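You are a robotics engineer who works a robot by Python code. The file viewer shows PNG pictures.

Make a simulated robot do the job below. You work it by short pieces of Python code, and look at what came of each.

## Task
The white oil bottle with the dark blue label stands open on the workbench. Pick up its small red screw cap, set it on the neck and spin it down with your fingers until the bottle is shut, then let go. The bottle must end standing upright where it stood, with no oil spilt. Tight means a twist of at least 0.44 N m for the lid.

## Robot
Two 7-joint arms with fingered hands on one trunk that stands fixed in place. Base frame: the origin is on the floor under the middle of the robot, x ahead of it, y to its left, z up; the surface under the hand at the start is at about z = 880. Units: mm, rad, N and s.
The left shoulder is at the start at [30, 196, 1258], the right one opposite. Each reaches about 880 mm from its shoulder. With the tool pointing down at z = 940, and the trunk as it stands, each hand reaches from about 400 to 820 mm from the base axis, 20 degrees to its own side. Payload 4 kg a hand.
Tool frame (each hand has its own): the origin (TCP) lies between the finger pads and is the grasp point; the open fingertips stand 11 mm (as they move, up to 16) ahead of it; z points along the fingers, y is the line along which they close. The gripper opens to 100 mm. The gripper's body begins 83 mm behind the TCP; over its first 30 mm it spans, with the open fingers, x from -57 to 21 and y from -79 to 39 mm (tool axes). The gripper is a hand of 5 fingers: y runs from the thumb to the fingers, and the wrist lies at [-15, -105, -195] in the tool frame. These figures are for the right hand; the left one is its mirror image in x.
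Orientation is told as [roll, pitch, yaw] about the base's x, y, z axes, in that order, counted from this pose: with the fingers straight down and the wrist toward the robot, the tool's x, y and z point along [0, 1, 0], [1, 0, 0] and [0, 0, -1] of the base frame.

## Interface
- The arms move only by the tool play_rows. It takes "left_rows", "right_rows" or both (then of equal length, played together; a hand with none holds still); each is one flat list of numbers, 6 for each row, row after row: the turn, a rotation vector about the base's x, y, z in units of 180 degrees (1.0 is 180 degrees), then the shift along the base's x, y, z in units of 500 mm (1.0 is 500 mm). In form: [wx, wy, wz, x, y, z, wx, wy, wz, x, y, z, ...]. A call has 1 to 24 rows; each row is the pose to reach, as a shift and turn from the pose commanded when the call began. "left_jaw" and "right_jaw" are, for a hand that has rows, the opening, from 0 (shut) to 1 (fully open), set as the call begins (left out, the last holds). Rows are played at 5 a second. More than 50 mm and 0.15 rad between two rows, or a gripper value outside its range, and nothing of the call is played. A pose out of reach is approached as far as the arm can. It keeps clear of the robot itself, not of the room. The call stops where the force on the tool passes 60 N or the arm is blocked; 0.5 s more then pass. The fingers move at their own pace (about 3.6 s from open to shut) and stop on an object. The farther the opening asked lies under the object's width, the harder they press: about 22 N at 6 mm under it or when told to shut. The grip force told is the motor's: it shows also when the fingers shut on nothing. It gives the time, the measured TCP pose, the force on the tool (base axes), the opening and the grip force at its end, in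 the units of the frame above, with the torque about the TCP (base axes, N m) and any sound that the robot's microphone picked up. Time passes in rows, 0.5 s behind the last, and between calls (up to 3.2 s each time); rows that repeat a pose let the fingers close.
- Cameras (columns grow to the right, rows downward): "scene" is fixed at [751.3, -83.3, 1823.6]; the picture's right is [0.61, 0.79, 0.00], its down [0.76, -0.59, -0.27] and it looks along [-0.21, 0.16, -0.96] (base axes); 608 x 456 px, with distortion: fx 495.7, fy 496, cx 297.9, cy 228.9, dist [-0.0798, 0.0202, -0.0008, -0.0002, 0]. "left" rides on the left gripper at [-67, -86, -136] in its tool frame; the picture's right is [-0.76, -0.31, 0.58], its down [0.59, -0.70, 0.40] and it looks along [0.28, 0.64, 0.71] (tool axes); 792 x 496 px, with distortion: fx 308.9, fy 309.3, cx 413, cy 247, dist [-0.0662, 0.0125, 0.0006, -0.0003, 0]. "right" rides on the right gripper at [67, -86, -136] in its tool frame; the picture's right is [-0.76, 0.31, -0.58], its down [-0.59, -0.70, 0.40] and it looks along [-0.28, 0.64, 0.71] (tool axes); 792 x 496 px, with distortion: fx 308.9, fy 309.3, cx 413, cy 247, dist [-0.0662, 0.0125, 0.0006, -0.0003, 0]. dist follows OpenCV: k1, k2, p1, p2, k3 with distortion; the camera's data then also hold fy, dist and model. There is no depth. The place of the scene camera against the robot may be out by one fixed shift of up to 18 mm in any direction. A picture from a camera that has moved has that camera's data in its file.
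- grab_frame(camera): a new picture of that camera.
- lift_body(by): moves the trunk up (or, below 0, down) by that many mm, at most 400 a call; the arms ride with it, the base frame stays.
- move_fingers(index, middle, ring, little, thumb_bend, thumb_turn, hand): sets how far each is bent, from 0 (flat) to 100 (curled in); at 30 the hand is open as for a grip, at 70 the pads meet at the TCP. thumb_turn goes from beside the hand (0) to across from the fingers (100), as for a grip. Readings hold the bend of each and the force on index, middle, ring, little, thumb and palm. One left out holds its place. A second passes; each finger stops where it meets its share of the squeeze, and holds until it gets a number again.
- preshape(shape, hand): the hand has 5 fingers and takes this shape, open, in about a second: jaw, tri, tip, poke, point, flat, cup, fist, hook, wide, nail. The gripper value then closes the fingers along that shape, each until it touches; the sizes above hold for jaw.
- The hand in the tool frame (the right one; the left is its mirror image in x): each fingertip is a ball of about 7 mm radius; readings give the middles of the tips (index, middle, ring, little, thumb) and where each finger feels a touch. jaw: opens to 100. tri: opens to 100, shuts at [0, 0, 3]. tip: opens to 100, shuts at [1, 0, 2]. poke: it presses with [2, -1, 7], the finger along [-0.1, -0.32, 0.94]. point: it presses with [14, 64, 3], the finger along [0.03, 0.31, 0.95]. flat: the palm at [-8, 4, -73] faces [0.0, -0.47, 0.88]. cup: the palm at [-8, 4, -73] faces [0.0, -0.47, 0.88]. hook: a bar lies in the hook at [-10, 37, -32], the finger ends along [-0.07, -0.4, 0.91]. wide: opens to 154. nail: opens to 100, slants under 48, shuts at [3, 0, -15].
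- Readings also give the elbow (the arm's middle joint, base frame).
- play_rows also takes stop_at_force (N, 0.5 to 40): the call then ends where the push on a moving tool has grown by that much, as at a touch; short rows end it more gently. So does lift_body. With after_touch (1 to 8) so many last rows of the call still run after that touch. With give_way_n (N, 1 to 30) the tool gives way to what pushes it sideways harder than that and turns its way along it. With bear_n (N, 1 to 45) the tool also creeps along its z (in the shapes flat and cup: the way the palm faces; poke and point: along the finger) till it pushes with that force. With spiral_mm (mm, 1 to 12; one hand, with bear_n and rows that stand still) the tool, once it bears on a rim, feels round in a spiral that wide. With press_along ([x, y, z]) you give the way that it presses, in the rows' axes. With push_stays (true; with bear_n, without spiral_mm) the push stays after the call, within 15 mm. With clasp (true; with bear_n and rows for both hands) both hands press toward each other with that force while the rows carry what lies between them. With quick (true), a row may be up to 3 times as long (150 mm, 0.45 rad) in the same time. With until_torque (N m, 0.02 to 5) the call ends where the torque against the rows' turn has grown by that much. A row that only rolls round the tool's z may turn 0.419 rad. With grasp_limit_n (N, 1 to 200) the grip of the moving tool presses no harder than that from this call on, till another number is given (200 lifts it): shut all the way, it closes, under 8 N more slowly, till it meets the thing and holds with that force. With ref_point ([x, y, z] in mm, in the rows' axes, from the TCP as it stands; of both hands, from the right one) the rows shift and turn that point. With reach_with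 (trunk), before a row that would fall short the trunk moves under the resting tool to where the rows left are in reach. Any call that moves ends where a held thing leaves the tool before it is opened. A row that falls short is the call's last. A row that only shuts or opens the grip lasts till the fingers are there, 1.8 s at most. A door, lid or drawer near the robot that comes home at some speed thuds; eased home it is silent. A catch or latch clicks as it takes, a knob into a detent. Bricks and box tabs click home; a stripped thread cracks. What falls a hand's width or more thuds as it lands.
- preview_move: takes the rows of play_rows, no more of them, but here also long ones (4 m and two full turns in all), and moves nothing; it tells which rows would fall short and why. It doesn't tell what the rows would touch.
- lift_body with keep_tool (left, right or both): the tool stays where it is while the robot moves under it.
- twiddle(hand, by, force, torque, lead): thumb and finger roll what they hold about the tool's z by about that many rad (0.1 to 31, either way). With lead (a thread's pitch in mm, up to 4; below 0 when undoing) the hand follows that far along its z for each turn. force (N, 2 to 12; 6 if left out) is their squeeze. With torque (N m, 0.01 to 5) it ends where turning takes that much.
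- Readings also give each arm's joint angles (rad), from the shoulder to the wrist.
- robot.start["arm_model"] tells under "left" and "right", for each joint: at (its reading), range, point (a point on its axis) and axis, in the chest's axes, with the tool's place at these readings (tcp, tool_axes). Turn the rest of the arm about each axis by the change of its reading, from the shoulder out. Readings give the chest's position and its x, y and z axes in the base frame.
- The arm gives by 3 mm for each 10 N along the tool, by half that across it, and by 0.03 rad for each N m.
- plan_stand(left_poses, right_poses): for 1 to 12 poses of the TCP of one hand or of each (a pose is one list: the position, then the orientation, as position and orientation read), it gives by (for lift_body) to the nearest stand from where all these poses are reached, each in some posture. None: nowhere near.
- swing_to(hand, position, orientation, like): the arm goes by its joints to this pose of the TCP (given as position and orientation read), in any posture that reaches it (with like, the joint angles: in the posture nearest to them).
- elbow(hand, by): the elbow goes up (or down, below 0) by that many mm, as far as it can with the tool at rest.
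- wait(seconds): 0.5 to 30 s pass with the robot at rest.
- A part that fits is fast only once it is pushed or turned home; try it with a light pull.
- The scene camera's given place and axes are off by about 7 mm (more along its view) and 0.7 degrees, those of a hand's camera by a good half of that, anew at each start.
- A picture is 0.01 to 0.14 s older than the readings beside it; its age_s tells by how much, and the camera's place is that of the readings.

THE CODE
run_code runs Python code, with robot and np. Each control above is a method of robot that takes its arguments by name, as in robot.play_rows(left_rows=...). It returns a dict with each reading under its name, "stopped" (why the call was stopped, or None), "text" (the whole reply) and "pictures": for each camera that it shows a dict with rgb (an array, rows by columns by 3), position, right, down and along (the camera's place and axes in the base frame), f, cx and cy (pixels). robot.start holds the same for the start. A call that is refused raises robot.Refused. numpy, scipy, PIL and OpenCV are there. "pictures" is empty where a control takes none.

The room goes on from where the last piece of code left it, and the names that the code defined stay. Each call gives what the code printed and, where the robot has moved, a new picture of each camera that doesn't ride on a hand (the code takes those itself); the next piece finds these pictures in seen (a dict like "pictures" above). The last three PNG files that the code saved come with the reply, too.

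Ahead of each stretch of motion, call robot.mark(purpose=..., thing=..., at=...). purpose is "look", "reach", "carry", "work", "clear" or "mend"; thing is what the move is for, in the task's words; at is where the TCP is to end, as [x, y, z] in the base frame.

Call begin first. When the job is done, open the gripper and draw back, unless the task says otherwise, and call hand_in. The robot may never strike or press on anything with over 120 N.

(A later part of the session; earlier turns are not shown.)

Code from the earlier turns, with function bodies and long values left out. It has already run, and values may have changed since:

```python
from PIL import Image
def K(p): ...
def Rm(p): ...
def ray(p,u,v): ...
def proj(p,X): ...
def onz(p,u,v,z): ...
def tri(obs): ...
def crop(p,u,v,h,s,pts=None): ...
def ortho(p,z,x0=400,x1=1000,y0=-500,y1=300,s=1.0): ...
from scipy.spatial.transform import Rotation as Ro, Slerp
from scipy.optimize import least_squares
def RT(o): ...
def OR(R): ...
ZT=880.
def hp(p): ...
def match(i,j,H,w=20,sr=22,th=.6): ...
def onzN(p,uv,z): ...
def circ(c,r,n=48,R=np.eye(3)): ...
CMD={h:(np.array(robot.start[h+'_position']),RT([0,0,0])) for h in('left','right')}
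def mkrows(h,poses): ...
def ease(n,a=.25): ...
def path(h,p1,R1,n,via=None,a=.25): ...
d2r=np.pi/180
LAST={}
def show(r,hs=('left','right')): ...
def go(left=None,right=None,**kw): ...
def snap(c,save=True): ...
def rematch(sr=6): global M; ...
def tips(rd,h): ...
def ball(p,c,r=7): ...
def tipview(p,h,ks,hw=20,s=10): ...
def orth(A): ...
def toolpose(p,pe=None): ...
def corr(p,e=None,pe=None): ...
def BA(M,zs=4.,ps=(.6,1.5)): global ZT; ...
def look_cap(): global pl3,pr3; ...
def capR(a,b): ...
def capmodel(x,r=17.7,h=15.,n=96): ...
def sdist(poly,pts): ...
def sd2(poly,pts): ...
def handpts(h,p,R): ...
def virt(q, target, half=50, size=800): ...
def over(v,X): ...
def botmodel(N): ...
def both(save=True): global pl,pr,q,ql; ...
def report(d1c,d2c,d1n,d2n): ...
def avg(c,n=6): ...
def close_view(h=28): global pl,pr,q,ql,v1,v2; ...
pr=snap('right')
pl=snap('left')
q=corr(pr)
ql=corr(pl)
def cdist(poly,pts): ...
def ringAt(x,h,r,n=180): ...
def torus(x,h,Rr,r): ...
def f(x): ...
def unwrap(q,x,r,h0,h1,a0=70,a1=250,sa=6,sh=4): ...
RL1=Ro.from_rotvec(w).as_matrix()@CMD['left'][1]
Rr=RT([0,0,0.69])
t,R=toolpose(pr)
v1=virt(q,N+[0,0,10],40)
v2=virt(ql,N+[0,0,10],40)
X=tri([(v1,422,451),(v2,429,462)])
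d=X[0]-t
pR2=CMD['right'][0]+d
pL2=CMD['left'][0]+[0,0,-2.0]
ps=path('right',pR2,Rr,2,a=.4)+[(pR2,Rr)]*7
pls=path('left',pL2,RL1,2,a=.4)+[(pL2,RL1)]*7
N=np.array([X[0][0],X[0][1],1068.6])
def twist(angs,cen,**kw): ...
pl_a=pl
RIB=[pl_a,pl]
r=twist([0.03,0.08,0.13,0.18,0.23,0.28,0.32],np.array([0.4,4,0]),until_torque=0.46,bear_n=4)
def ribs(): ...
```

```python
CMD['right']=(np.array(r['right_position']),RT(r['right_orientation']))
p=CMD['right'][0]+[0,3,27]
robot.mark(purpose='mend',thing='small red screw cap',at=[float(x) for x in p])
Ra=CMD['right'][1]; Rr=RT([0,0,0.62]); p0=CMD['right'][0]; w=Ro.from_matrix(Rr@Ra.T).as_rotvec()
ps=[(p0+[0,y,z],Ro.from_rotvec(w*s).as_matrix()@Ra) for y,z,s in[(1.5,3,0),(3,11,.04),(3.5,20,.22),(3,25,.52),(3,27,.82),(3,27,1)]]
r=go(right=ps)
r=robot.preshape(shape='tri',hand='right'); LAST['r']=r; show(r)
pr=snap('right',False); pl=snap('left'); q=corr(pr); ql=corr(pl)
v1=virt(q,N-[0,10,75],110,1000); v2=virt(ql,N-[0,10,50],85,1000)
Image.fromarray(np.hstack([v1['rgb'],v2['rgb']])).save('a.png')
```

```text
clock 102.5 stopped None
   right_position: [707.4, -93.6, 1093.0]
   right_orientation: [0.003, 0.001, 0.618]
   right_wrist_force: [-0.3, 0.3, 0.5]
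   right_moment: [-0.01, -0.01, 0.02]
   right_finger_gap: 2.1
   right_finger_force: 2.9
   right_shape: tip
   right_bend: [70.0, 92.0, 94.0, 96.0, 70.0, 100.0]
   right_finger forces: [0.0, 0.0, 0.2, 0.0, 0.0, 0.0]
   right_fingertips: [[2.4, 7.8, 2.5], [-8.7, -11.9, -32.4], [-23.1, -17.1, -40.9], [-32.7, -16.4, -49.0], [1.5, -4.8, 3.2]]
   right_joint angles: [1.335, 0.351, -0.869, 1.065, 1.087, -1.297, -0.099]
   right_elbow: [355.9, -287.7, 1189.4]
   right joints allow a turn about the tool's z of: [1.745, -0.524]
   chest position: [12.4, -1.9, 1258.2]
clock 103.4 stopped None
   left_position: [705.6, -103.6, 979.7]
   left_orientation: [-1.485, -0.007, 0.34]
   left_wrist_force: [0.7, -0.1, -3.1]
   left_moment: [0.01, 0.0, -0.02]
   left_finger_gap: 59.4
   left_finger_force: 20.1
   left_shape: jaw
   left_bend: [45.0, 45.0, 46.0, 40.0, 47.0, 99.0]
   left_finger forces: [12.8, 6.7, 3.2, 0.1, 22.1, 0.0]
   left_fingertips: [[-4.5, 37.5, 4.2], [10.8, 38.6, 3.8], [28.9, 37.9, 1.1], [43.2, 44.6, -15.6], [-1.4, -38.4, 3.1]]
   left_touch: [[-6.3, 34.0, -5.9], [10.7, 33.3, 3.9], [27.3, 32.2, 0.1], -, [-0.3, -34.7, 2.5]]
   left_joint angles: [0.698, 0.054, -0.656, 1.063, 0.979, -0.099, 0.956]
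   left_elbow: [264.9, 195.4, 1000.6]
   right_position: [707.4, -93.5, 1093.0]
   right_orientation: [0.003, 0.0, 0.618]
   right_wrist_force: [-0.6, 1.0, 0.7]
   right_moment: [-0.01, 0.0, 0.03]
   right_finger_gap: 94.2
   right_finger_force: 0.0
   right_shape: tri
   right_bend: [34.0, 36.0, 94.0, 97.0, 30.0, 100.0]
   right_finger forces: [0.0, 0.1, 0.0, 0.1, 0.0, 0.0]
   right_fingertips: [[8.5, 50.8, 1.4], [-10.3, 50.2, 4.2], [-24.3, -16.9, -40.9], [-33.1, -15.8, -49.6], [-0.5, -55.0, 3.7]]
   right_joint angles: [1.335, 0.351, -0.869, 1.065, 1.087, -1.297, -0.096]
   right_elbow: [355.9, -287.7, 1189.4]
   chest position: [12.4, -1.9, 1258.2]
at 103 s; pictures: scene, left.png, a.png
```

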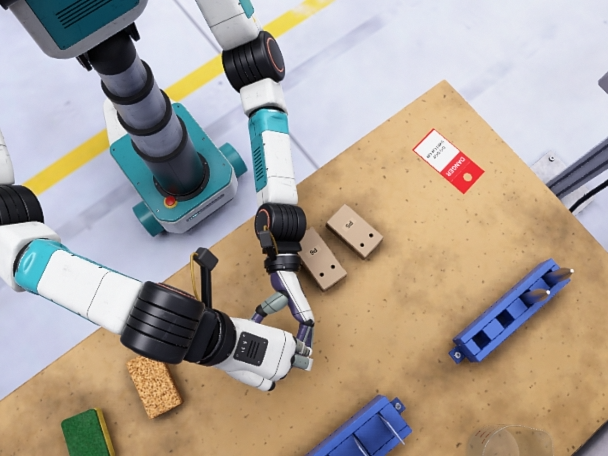

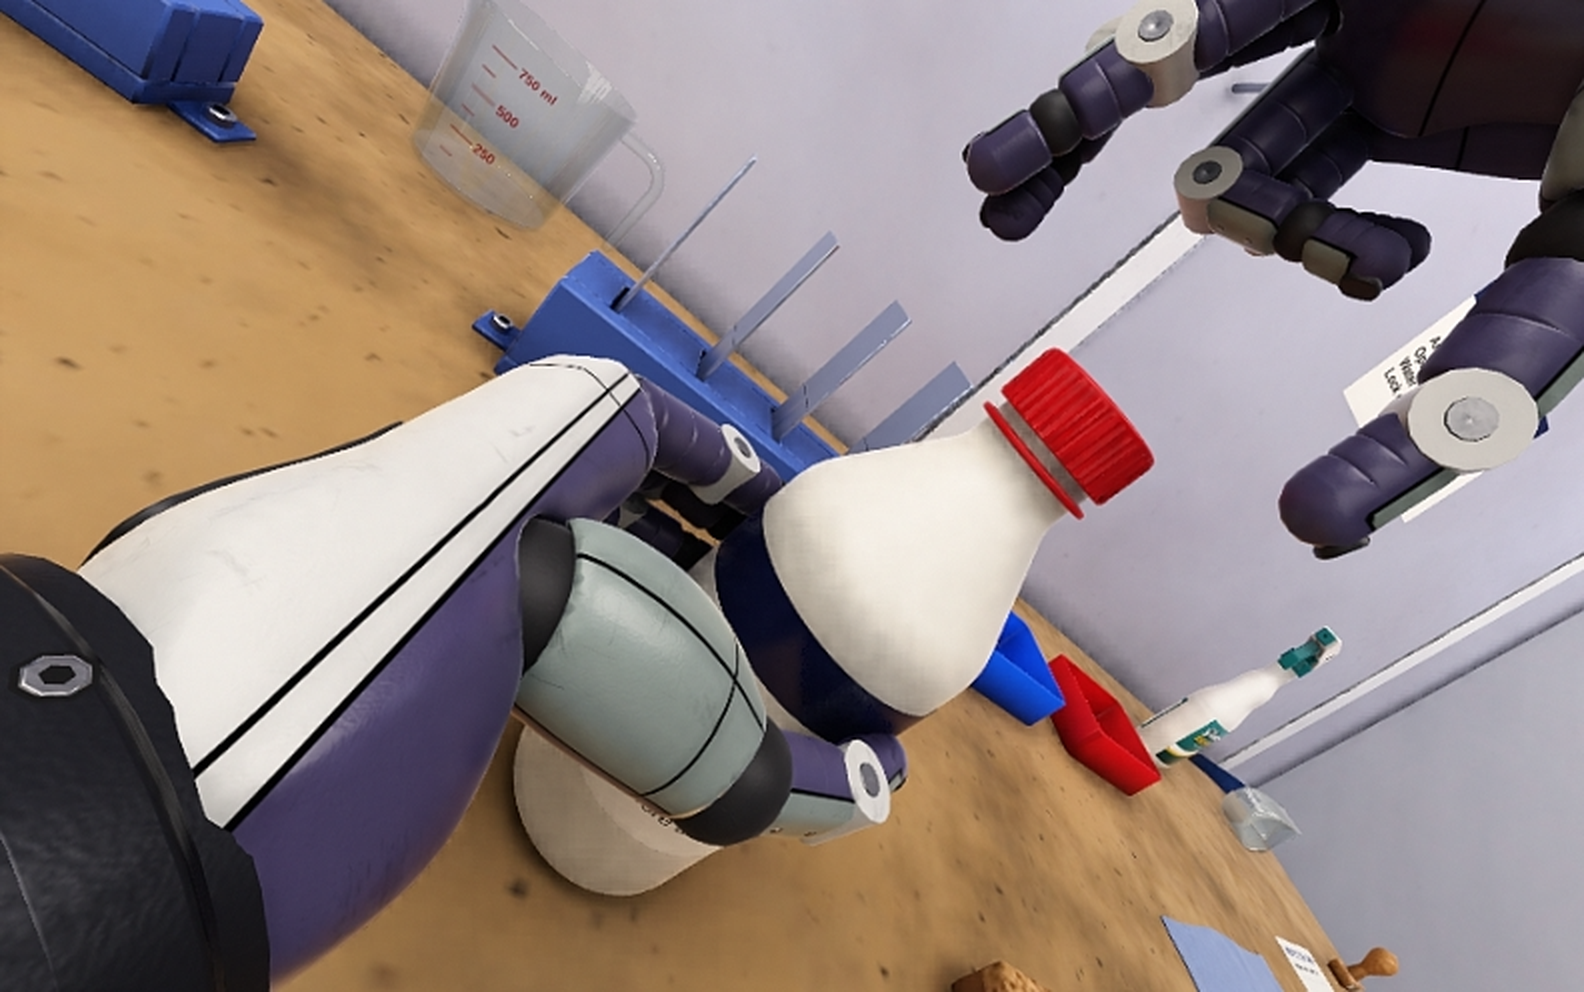

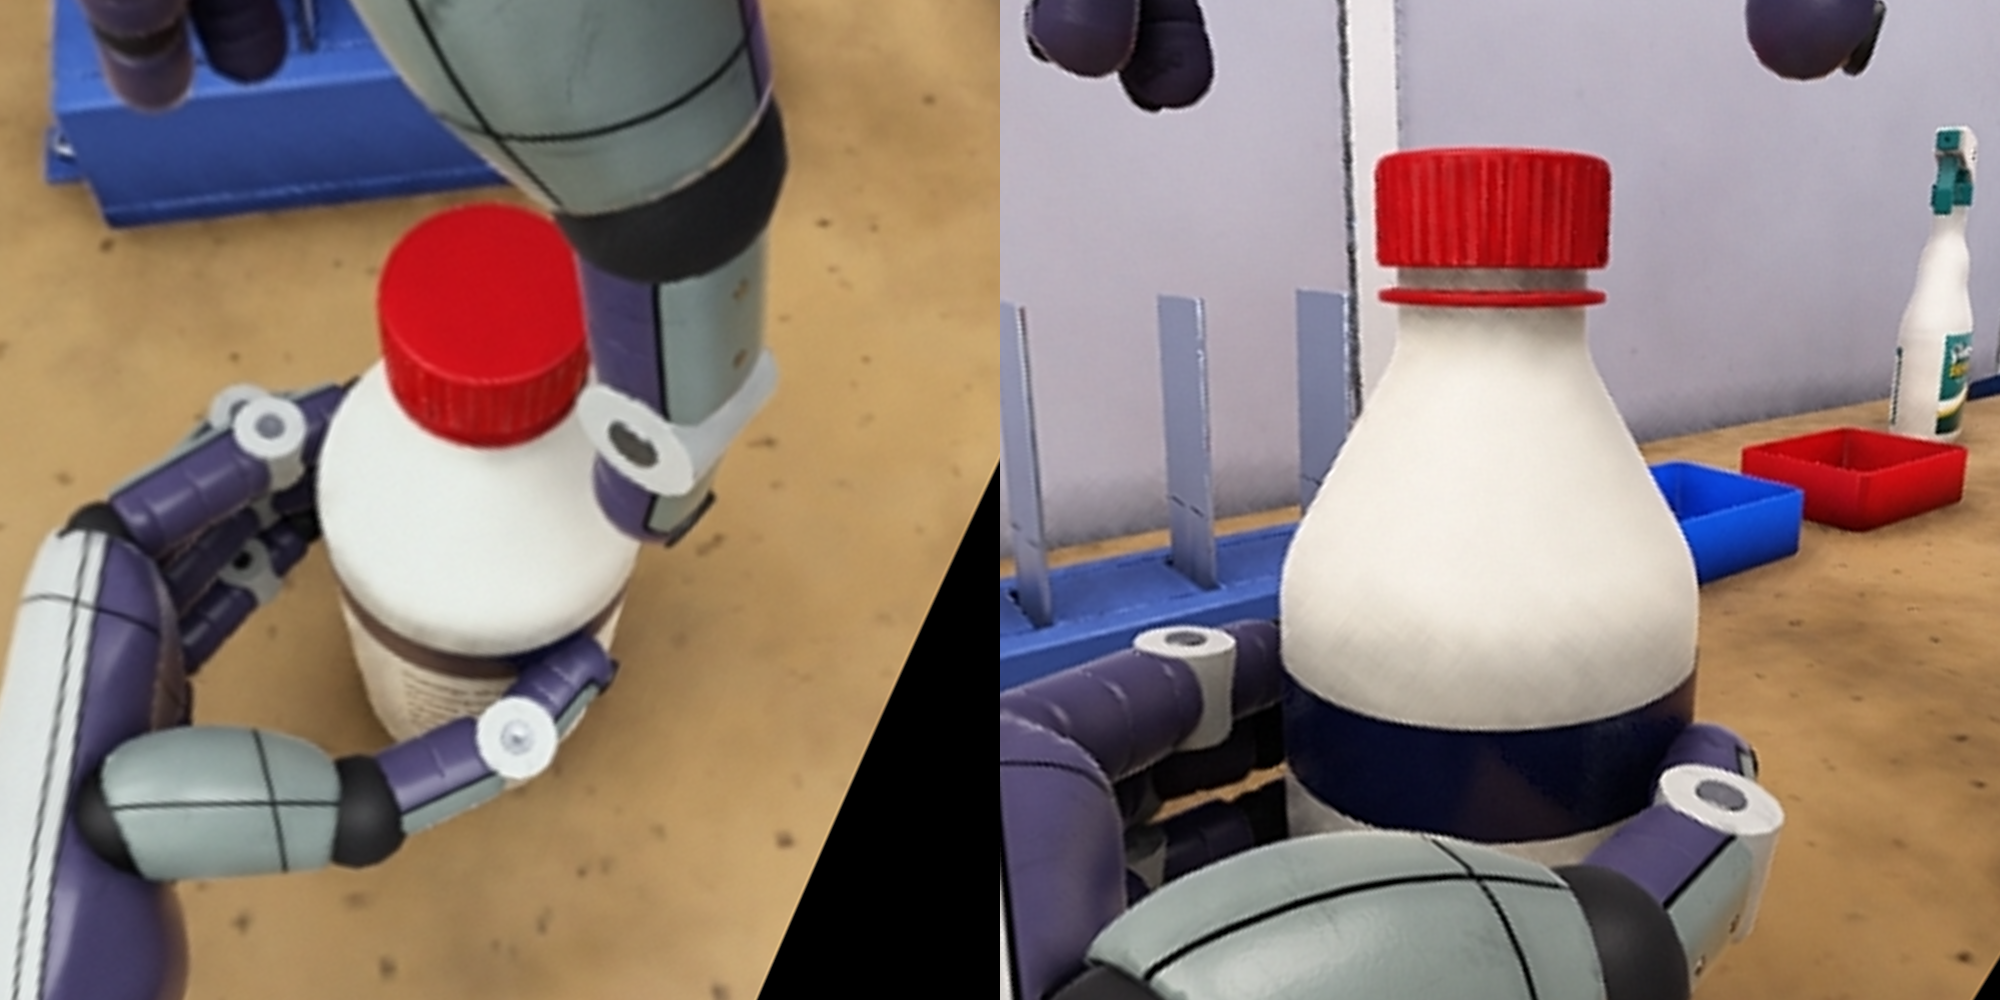

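```python
def f(x):
    r=[cdist(proj(v2,ringAt(x,-74.7,34.7)),[(285,672),(320,698),(400,722),(490,731),(580,725),(650,704),(692,676)])/5.9,
       cdist(proj(v2,ringAt(x,-92.5,34.7)),[(290,775),(330,808),(390,830),(520,840),(600,825)])/5.9,
       sd2(proj(v2,torus(x,-17.5,16.6,1.3)),np.array([(378,295),(607,297),(492,307.)]))/5.9,
       cdist(proj(v1,ringAt(x,-74.7,34.7)),[(337,580),(370,621),(420,648),(480,658),(540,648),(600,615)])/4.5,
       sd2(proj(v1,torus(x,-17.5,16.6,1.3)),np.array([(420,428),(480,449),(540,434.)]))/4.5,
       sd2(proj(ql,np.vstack([torus(x,-184.3,31.5,3),ringAt(x,-100,34.5)])),np.array([(256.5,390),(266,418),(288,440),(312,447),(338,439.5)]))/1.4]
    cp=np.vstack([torus(x,x[5]-1,17.1,1),torus(x,x[5]-15.3,17.1,1)])
    r+=[sd2(proj(v2,cp),np.array([(376,210),(611,210),(495,148),(495,268.)]))/5.9,sd2(proj(v1,cp),np.array([(377,300),(400,237),(485,203.)]))/4.5]
    return np.concatenate(r)
s=least_squares(f,np.r_[708,-105,1071,.0,0,4.],x_scale=[1,1,1,.01,.01,1]); xb=s.x; print(xb,xb[3:5]/d2r,s.fun)
Rb=capR(*xb[3:5]); base=xb[:3]-187.3*Rb[:,2]; bt=torus(xb,-184.3,31.5,3); print('axis',Rb[:,2]*100,'base',base,'lowest',bt[bt[:,2].argmin()],ZT)
print(toolpose(pr)[0],CMD['right'][0],toolpose(pl)[0],CMD['left'][0])
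```

```text
[ 706.79 -106.93 1069.96    0.02    0.02    3.47] [0.96 0.89] [ 0.95  0.44  0.13  0.36  0.73  0.81  1.29  1.09  0.33  0.12  0.3   0.24 -0.24  0.74 -0.65  1.39  1.45  0.81  0.31  0.02  0.4  -0.96 -1.23 -1.52  0.34 -0.89
 -1.29 -0.52  1.64 -0.59  0.75 -0.49  0.03 -0.71  0.34  0.57]
axis [ 1.55 -1.68 99.97] base [ 703.89 -103.78  882.71] lowest [ 724.96 -127.19  881.99] 881.794755634375
[ 707.17  -93.22 1093.35] [ 706.7  -92.4 1093.3] [ 706.23 -103.97  979.11] [709.62 -94.74 974.5 ]
at 103 s; pictures: none, as the robot has not moved
```

```python
pL3=CMD['left'][0]+[3,2,-3.0]; RL3=Ro.from_rotvec([-0.008,-0.008,0]).as_matrix()@CMD['left'][1]
pR3=np.array([708.3,-100.7,1068.0])
robot.mark(purpose='mend',thing='small red screw cap',at=[float(x) for x in pR3])
r=go(left=path('left',pL3,RL3,4,a=.4)+[(pL3,RL3)]*2,right=path('right',pR3,Rr,6,via=[[708,-102,1090]],a=.4),right_jaw=0.56)
N=np.array([709,-101,1068.6]); capT=np.array([0,0,-4.]); both()
```

```text
clock 105.1 stopped None
   left_position: [708.9, -100.0, 978.4]
   left_orientation: [-1.497, -0.01, 0.338]
   left_wrist_force: [0.8, 0.5, 2.0]
   left_moment: [-0.06, -0.05, 0.0]
   left_finger_gap: 59.4
   left_finger_force: 20.0
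   left_shape: jaw
   left_bend: [45.0, 45.0, 46.0, 40.0, 47.0, 99.0]
   left_finger forces: [13.2, 6.9, 3.0, 0.1, 21.9, 0.1]
   left_fingertips: [[-6.7, 38.0, 3.9], [10.8, 38.6, 3.8], [27.2, 38.5, 0.6], [43.2, 44.6, -15.6], [-1.4, -38.4, 3.1]]
   left_touch: [[-6.3, 34.5, -6.3], [10.8, 32.4, 3.4], [27.5, 33.1, 0.6], -, [-1.0, -34.5, 4.0]]
   left_joint angles: [0.738, 0.087, -0.747, 1.03, 1.052, -0.035, 0.974]
   left_elbow: [270.7, 208.9, 1011.1]
   right_position: [706.8, -99.9, 1068.3]
   right_orientation: [0.002, 0.0, 0.618]
   right_wrist_force: [-0.6, 0.1, -0.1]
   right_moment: [0.04, 0.02, 0.0]
   right_finger_gap: 58.0
   right_finger_force: 0.0
   right_shape: tri
   right_bend: [47.0, 48.0, 93.0, 96.0, 48.0, 100.0]
   right_finger forces: [0.1, 0.0, 0.0, 0.0, 0.1, 0.0]
   right_fingertips: [[7.8, 35.3, 4.5], [-8.8, 34.2, 4.1], [-24.3, -16.3, -40.3], [-33.0, -15.7, -49.2], [-0.3, -34.8, 3.5]]
   right_joint angles: [1.292, 0.367, -0.867, 1.066, 1.08, -1.26, -0.119]
   right_elbow: [348.0, -296.4, 1172.6]
   left joints allow a turn about the tool's z of: [0.698, -1.745]
   right joints allow a turn about the tool's z of: [1.92, -0.698]
   chest position: [12.0, -1.8, 1258.3]
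at 105 s; pictures: scene, a.png, b.png
```

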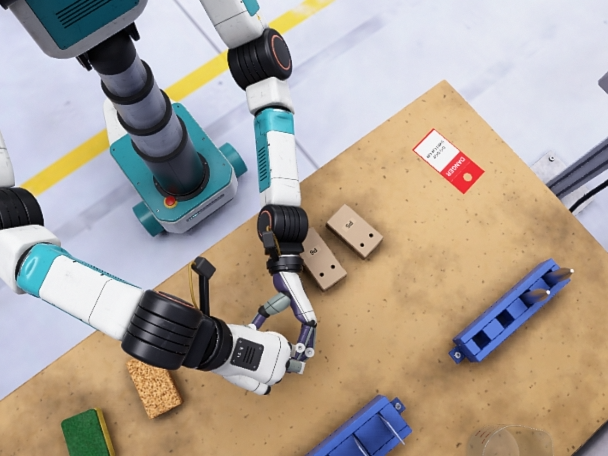

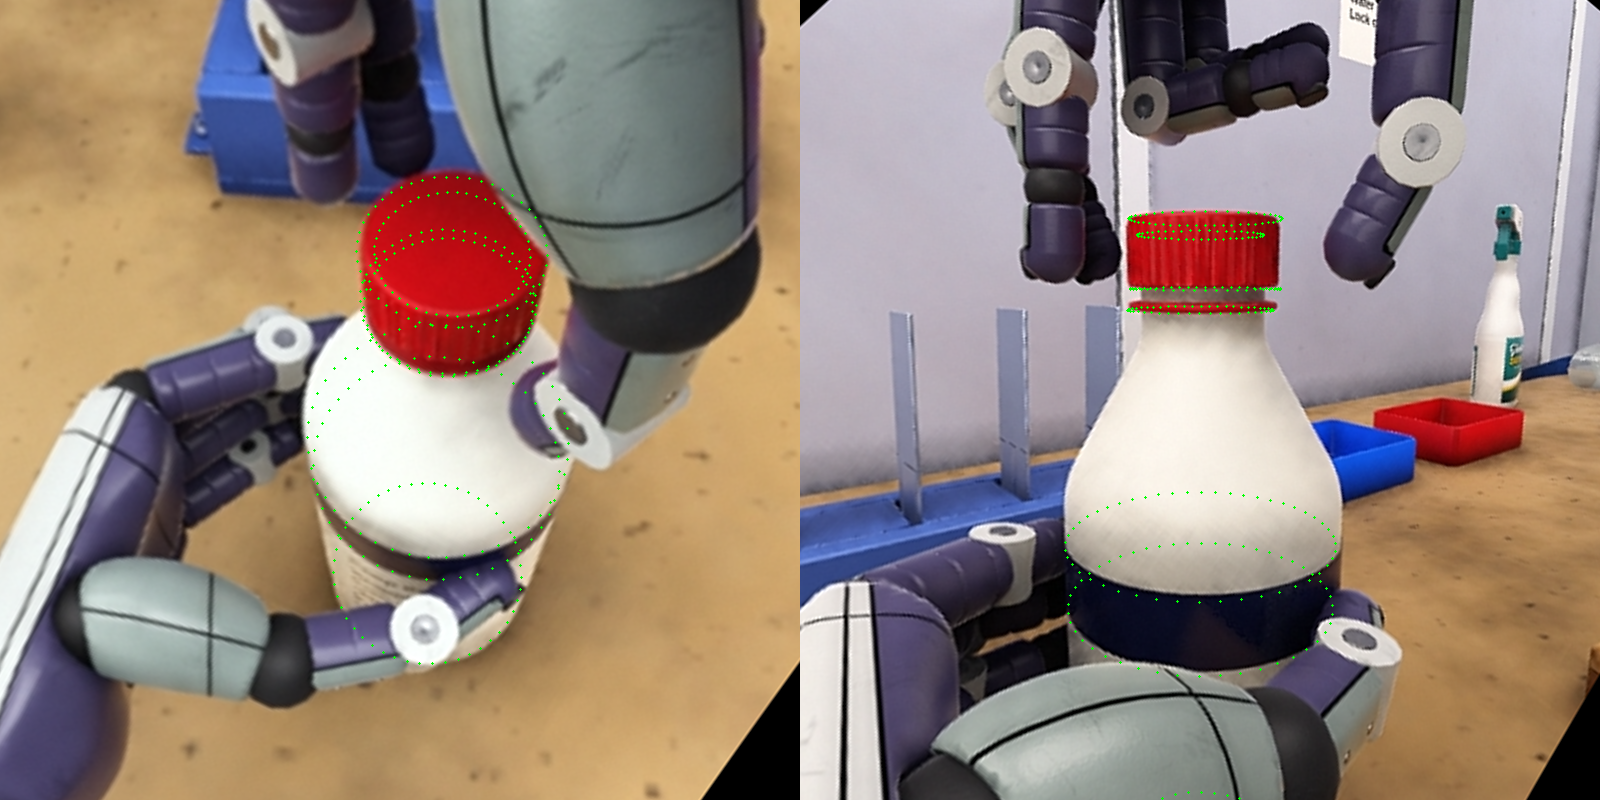

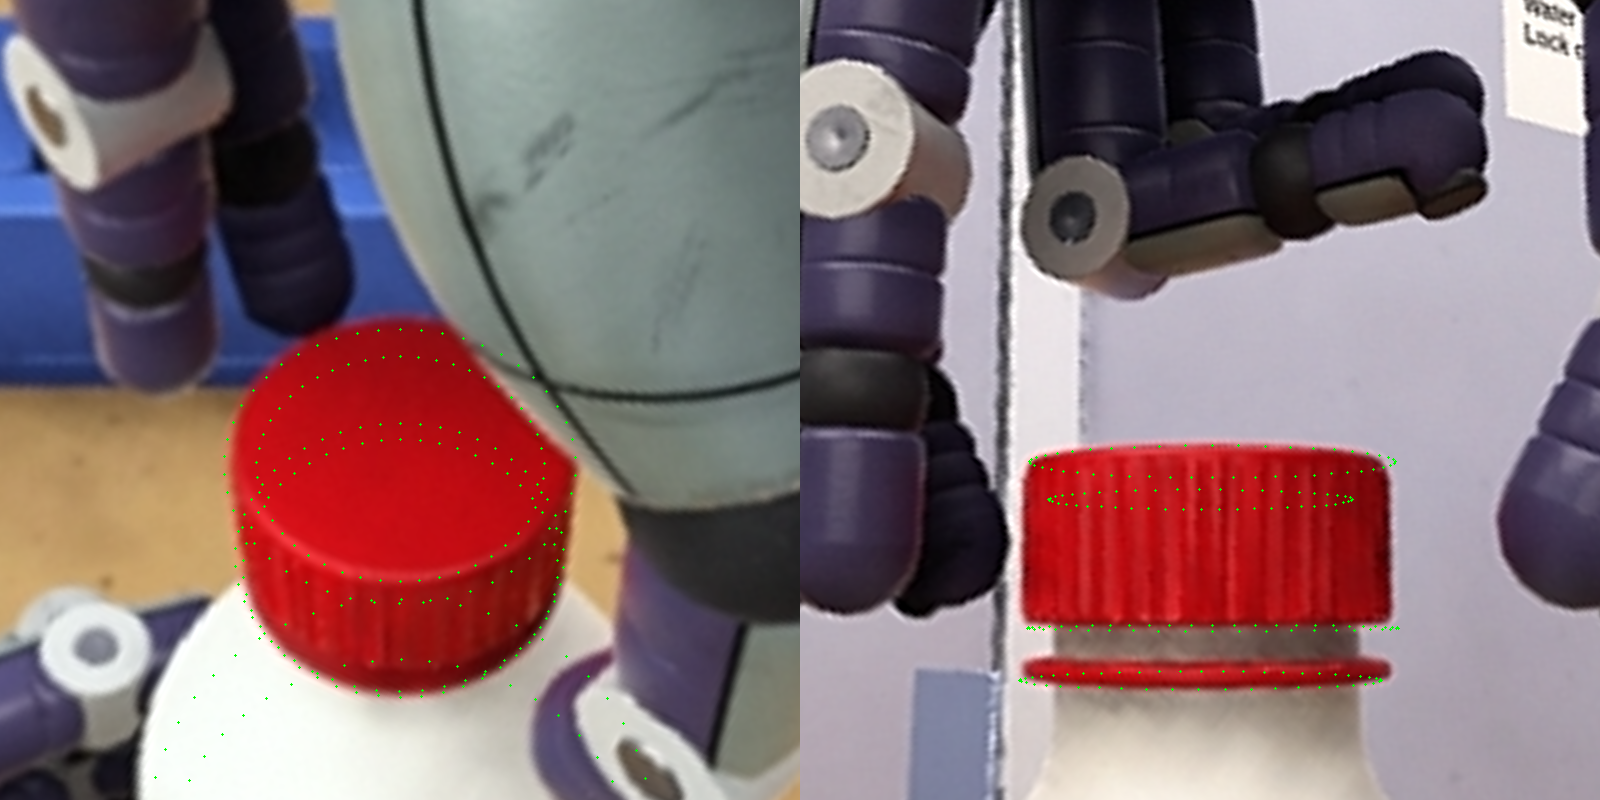

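```python
p=CMD['right'][0]+[1.3,-0.3,0]
robot.mark(purpose='work',thing='small red screw cap',at=[708.3,-100.3,1068.])
r=go(right=[(p,Rr)]*10,right_jaw=0.0)
print({k:r[k] for k in r if k.startswith('left') and any(s in k for s in('position','force','moment'))})
both(); pl_a=pl; RIB=[pl]
```

```text
clock 107.6 stopped None
   right_position: [708.2, -101.6, 1067.3]
   right_orientation: [0.002, -0.002, 0.618]
   right_wrist_force: [-0.2, -0.3, -0.3]
   right_mean force: [0.14, 0.57, 0.01]
   right_moment: [0.05, 0.0, 0.02]
   right_finger_gap: 25.6
   right_finger_force: 21.6
   right_shape: tri
   right_bend: [61.0, 59.0, 98.0, 100.0, 58.0, 100.0]
   right_finger forces: [7.7, 10.8, 0.0, 0.1, 19.9, 0.0]
   right_fingertips: [[9.9, 18.6, 4.0], [-9.7, 20.0, 4.4], [-24.3, -18.4, -49.0], [-30.1, -18.3, -58.8], [1.3, -22.0, 2.8]]
   right_touch: [[7.0, 16.7, 2.8], [-9.3, 15.8, 4.9], -, -, [-0.5, -17.3, 1.5]]
   right_joint angles: [1.293, 0.361, -0.867, 1.056, 1.08, -1.257, -0.126]
   right_elbow: [351.6, -295.3, 1176.3]
   right joints allow a turn about the tool's z of: [1.745, -0.524]
   chest position: [11.9, -1.8, 1258.2]
{'left_position': [708.9, -100.2, 978.5], 'left_wrist_force': [0.4, -0.4, 3.8], 'left_mean force': [0.48, -0.47, 2.58], 'left_moment': [-0.05, -0.01, 0.02], 'left_finger_force': 20.0, 'left_finger forces': [13.1, 6.9, 3.0, 0.0, 21.6, 0.1]}
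at 108 s; pictures: scene, a.png, b.png
```

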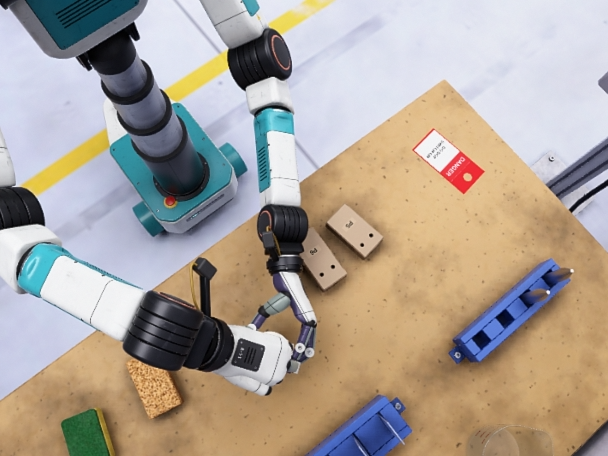

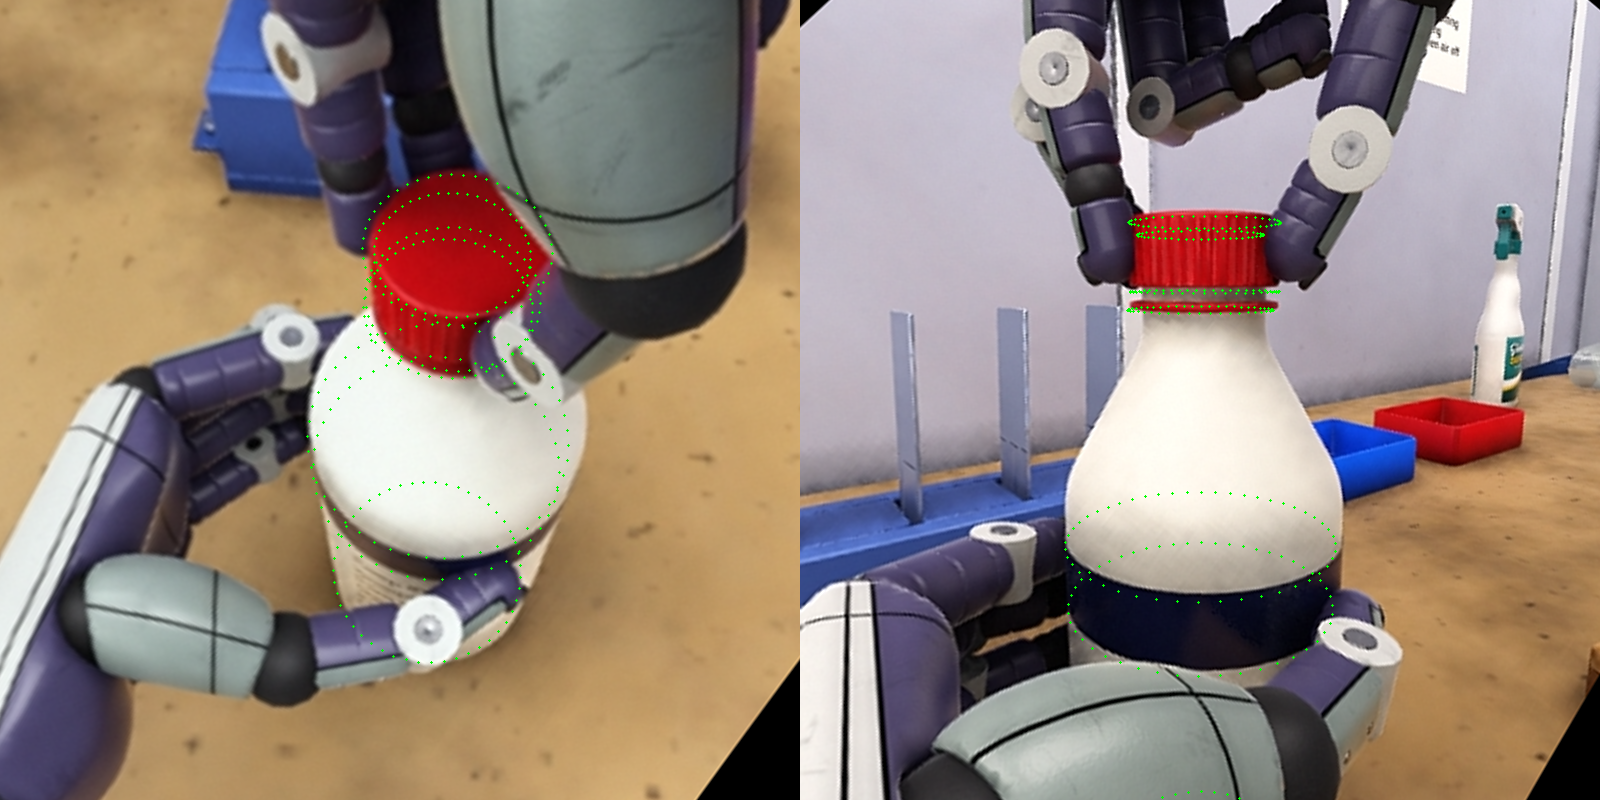

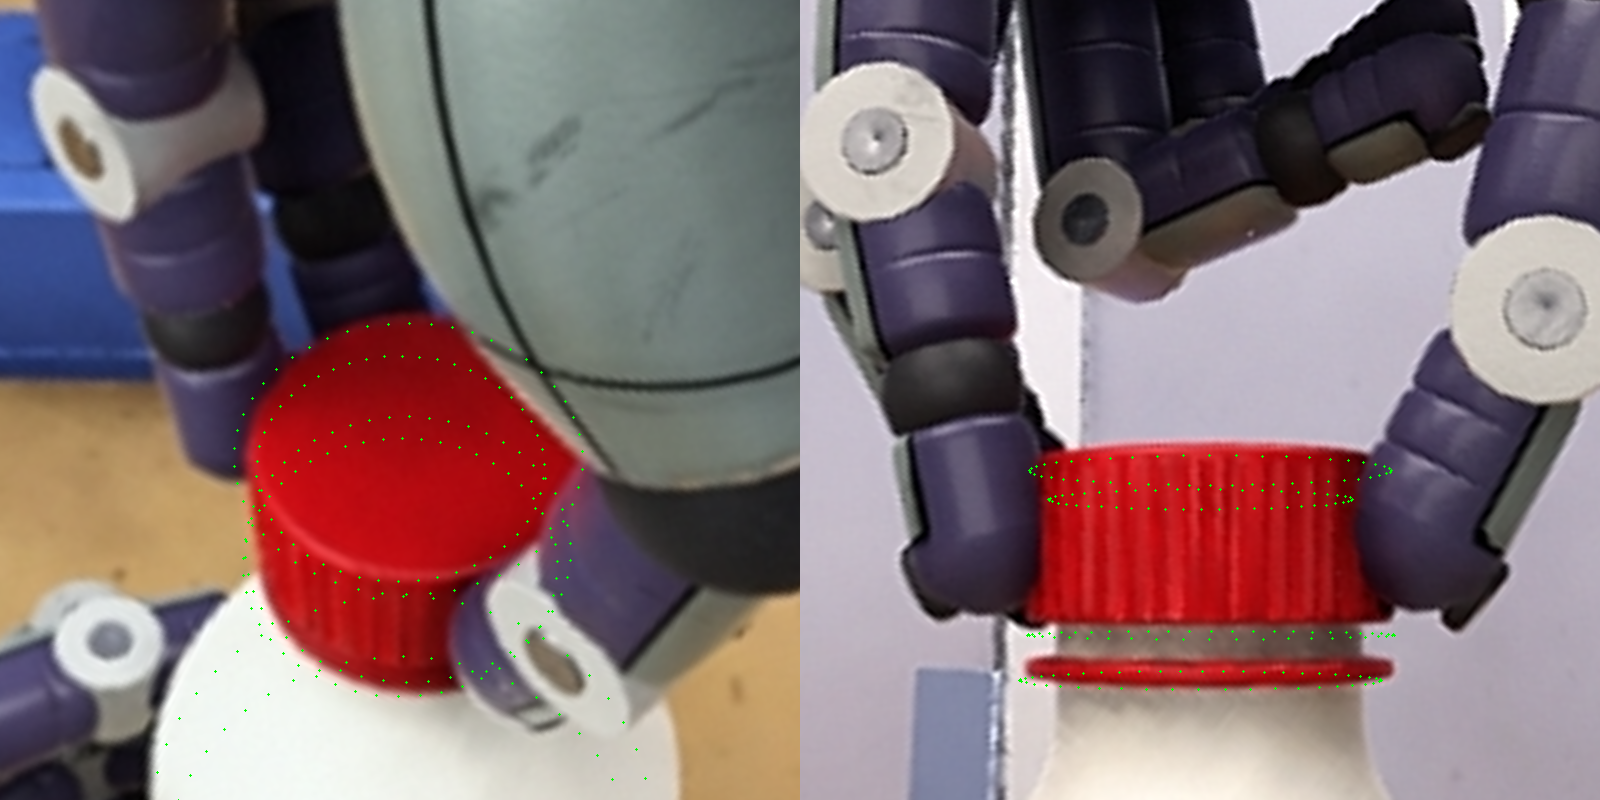

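```python
r=twist([0.02,0.06,0.11,0.16,0.21,0.25],np.array([0,0,0.]),until_torque=0.56,bear_n=4)
both(); RIB.append(pl)
def ribs():
    x=np.r_[708.6,-101.8,1069.5,0,0]; out=[]
    for p in RIB:
        p2=dict(p); p2['tp0']=pl_a['tp0']; o=unwrap(corr(p2),x,18.1,6,-22,80,210,10,6); out.append(o)
    Image.fromarray(np.vstack(out)).save('c.png')
ribs()
```

```text
clock 109.3 stopped None
   right_position: [708.3, -99.6, 1066.7]
   right_orientation: [0.0, -0.006, 0.379]
   right_wrist_force: [-3.2, 2.1, 4.9]
   right_moment: [-0.02, -0.02, 0.23]
   right_finger_gap: 23.8
   right_finger_force: 22.4
   right_shape: tri
   right_bend: [61.0, 59.0, 100.0, 100.0, 58.0, 100.0]
   right_finger forces: [11.5, 10.0, 0.0, 0.0, 21.9, 0.0]
   right_fingertips: [[8.0, 19.2, 3.6], [-9.7, 20.0, 4.4], [-23.6, -20.3, -54.3], [-31.5, -17.4, -62.9], [-4.0, -21.9, 1.8]]
   right_touch: [[7.3, 13.8, 4.5], [-8.0, 17.1, 4.1], -, -, [-4.0, -16.9, 2.4]]
   right_joint angles: [1.274, 0.372, -0.894, 1.155, 0.909, -1.274, 0.202]
   right_elbow: [344.2, -301.0, 1167.9]
   right joints allow a turn about the tool's z of: [1.571, -0.873]
   chest position: [11.6, -1.7, 1258.3]
{'left_position': [708.3, -100.5, 977.4], 'left_wrist_force': [3.6, -2.2, 2.1], 'left_moment': [-0.06, 0.01, -0.19], 'left_finger_force': 19.1, 'left_finger forces': [13.3, 7.2, 3.6, 0.1, 20.6, 0.1]}
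at 109 s; pictures: scene, a.png, b.png, c.png
```

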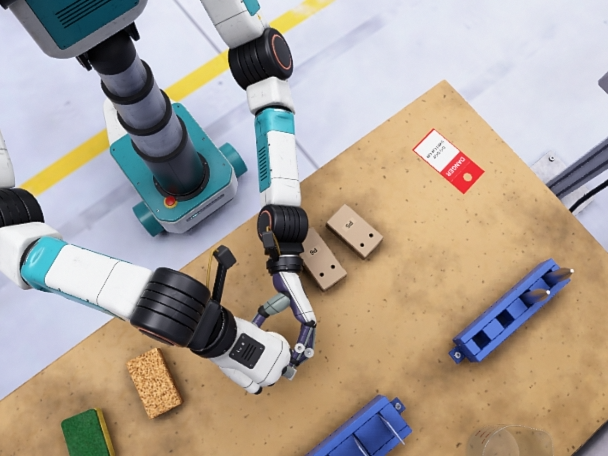

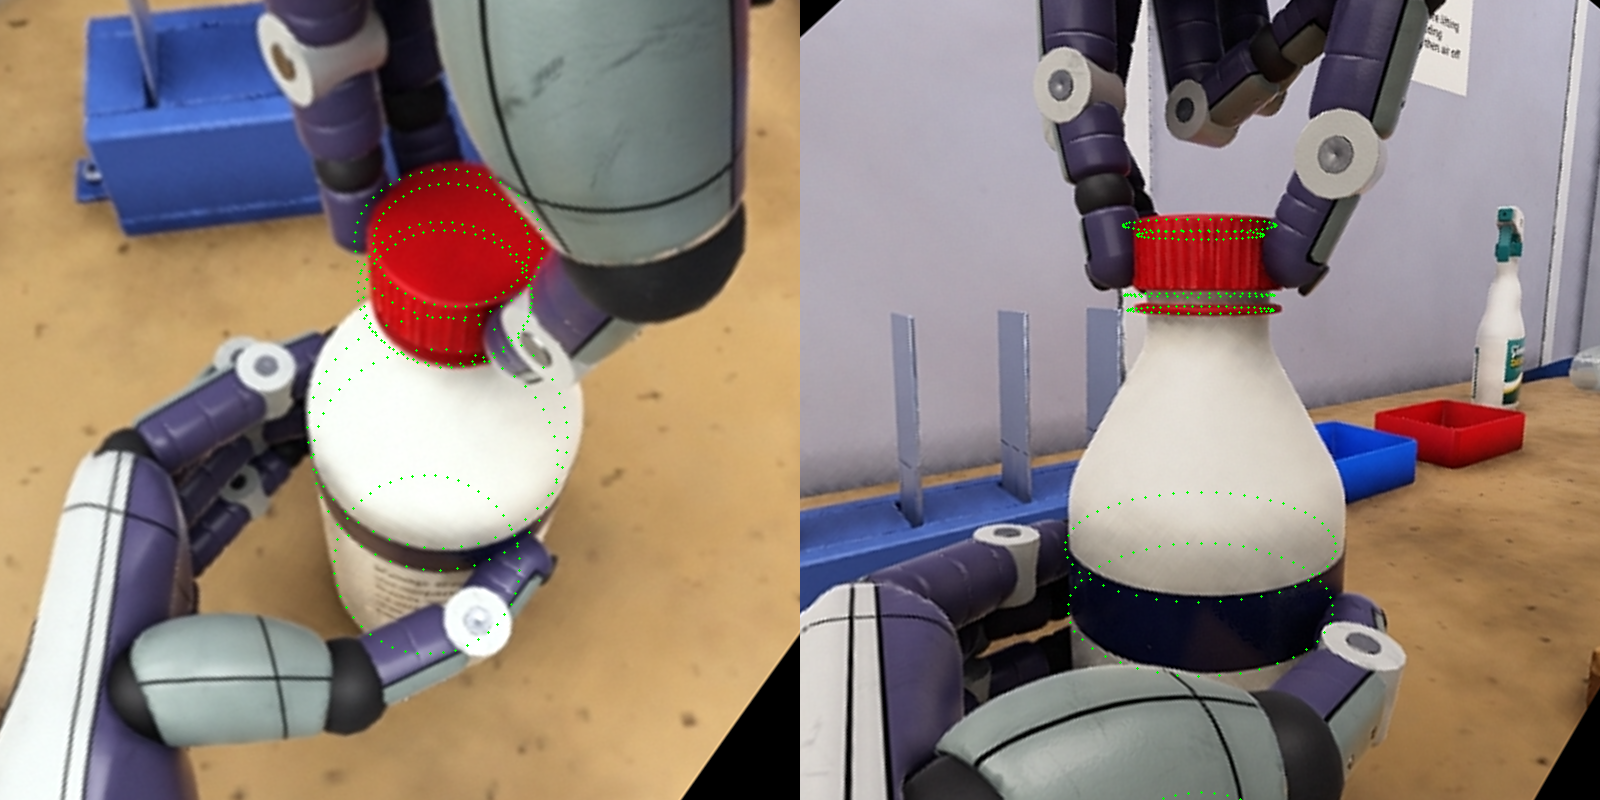

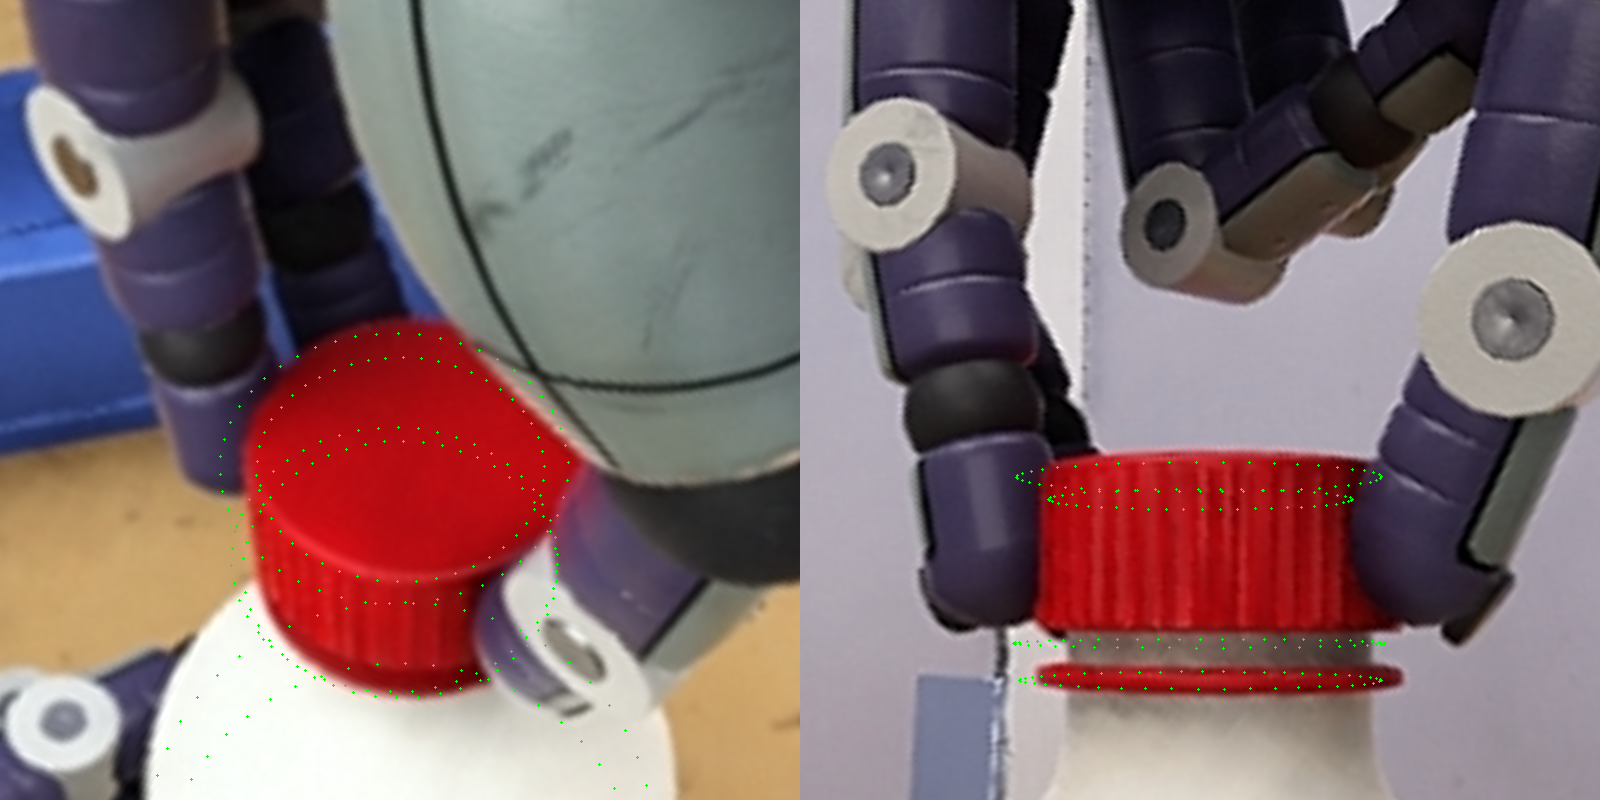

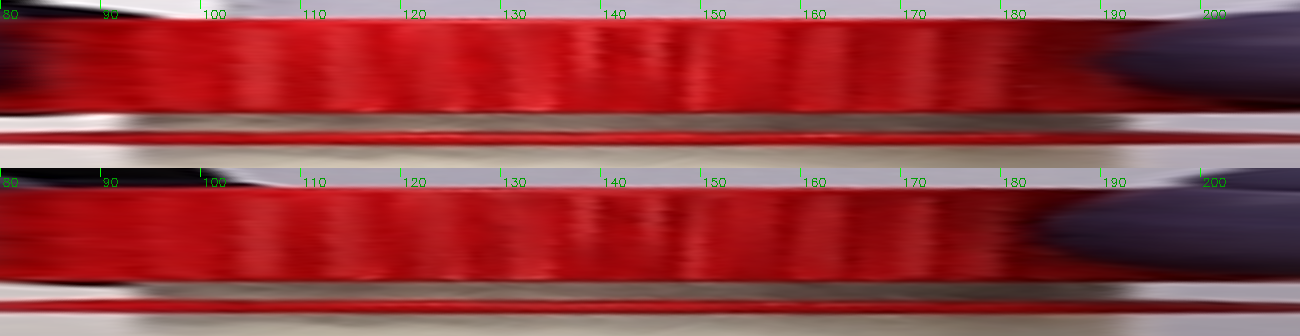

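```python
r=twist([0.03,0.08,0.13,0.17],np.array([0,0,0.]),until_torque=0.34,bear_n=4)
both(); RIB.append(pl); ribs()
```

```text
clock 110.6 stopped None
   right_position: [708.7, -98.3, 1066.3]
   right_orientation: [0.001, -0.001, 0.215]
   right_wrist_force: [-2.4, 2.5, 4.5]
   right_moment: [0.03, 0.0, 0.51]
   right_finger_gap: 23.6
   right_finger_force: 22.3
   right_shape: tri
   right_bend: [63.0, 59.0, 100.0, 100.0, 58.0, 100.0]
   right_finger forces: [14.4, 9.8, 0.1, 0.0, 22.8, 0.1]
   right_fingertips: [[8.6, 16.4, 3.9], [-9.0, 21.1, 3.9], [-23.6, -20.3, -54.3], [-31.5, -17.4, -62.9], [-4.7, -21.9, 2.9]]
   right_touch: [[6.7, 13.9, 2.6], [-8.0, 16.8, 3.9], -, -, [-5.3, -17.5, 1.9]]
   right_joint angles: [1.274, 0.358, -0.911, 1.189, 0.798, -1.323, 0.407]
   right_elbow: [349.6, -294.2, 1169.8]
   right joints allow a turn about the tool's z of: [1.396, -1.047]
   chest position: [11.8, -1.6, 1258.2]
{'left_position': [708.0, -99.6, 978.3], 'left_wrist_force': [3.4, -2.2, 0.7], 'left_moment': [-0.1, 0.03, -0.46], 'left_finger_force': 20.2, 'left_finger forces': [13.1, 7.4, 4.0, 0.1, 22.0, 0.1]}
at 111 s; pictures: scene, a.png, b.png, c.png
```

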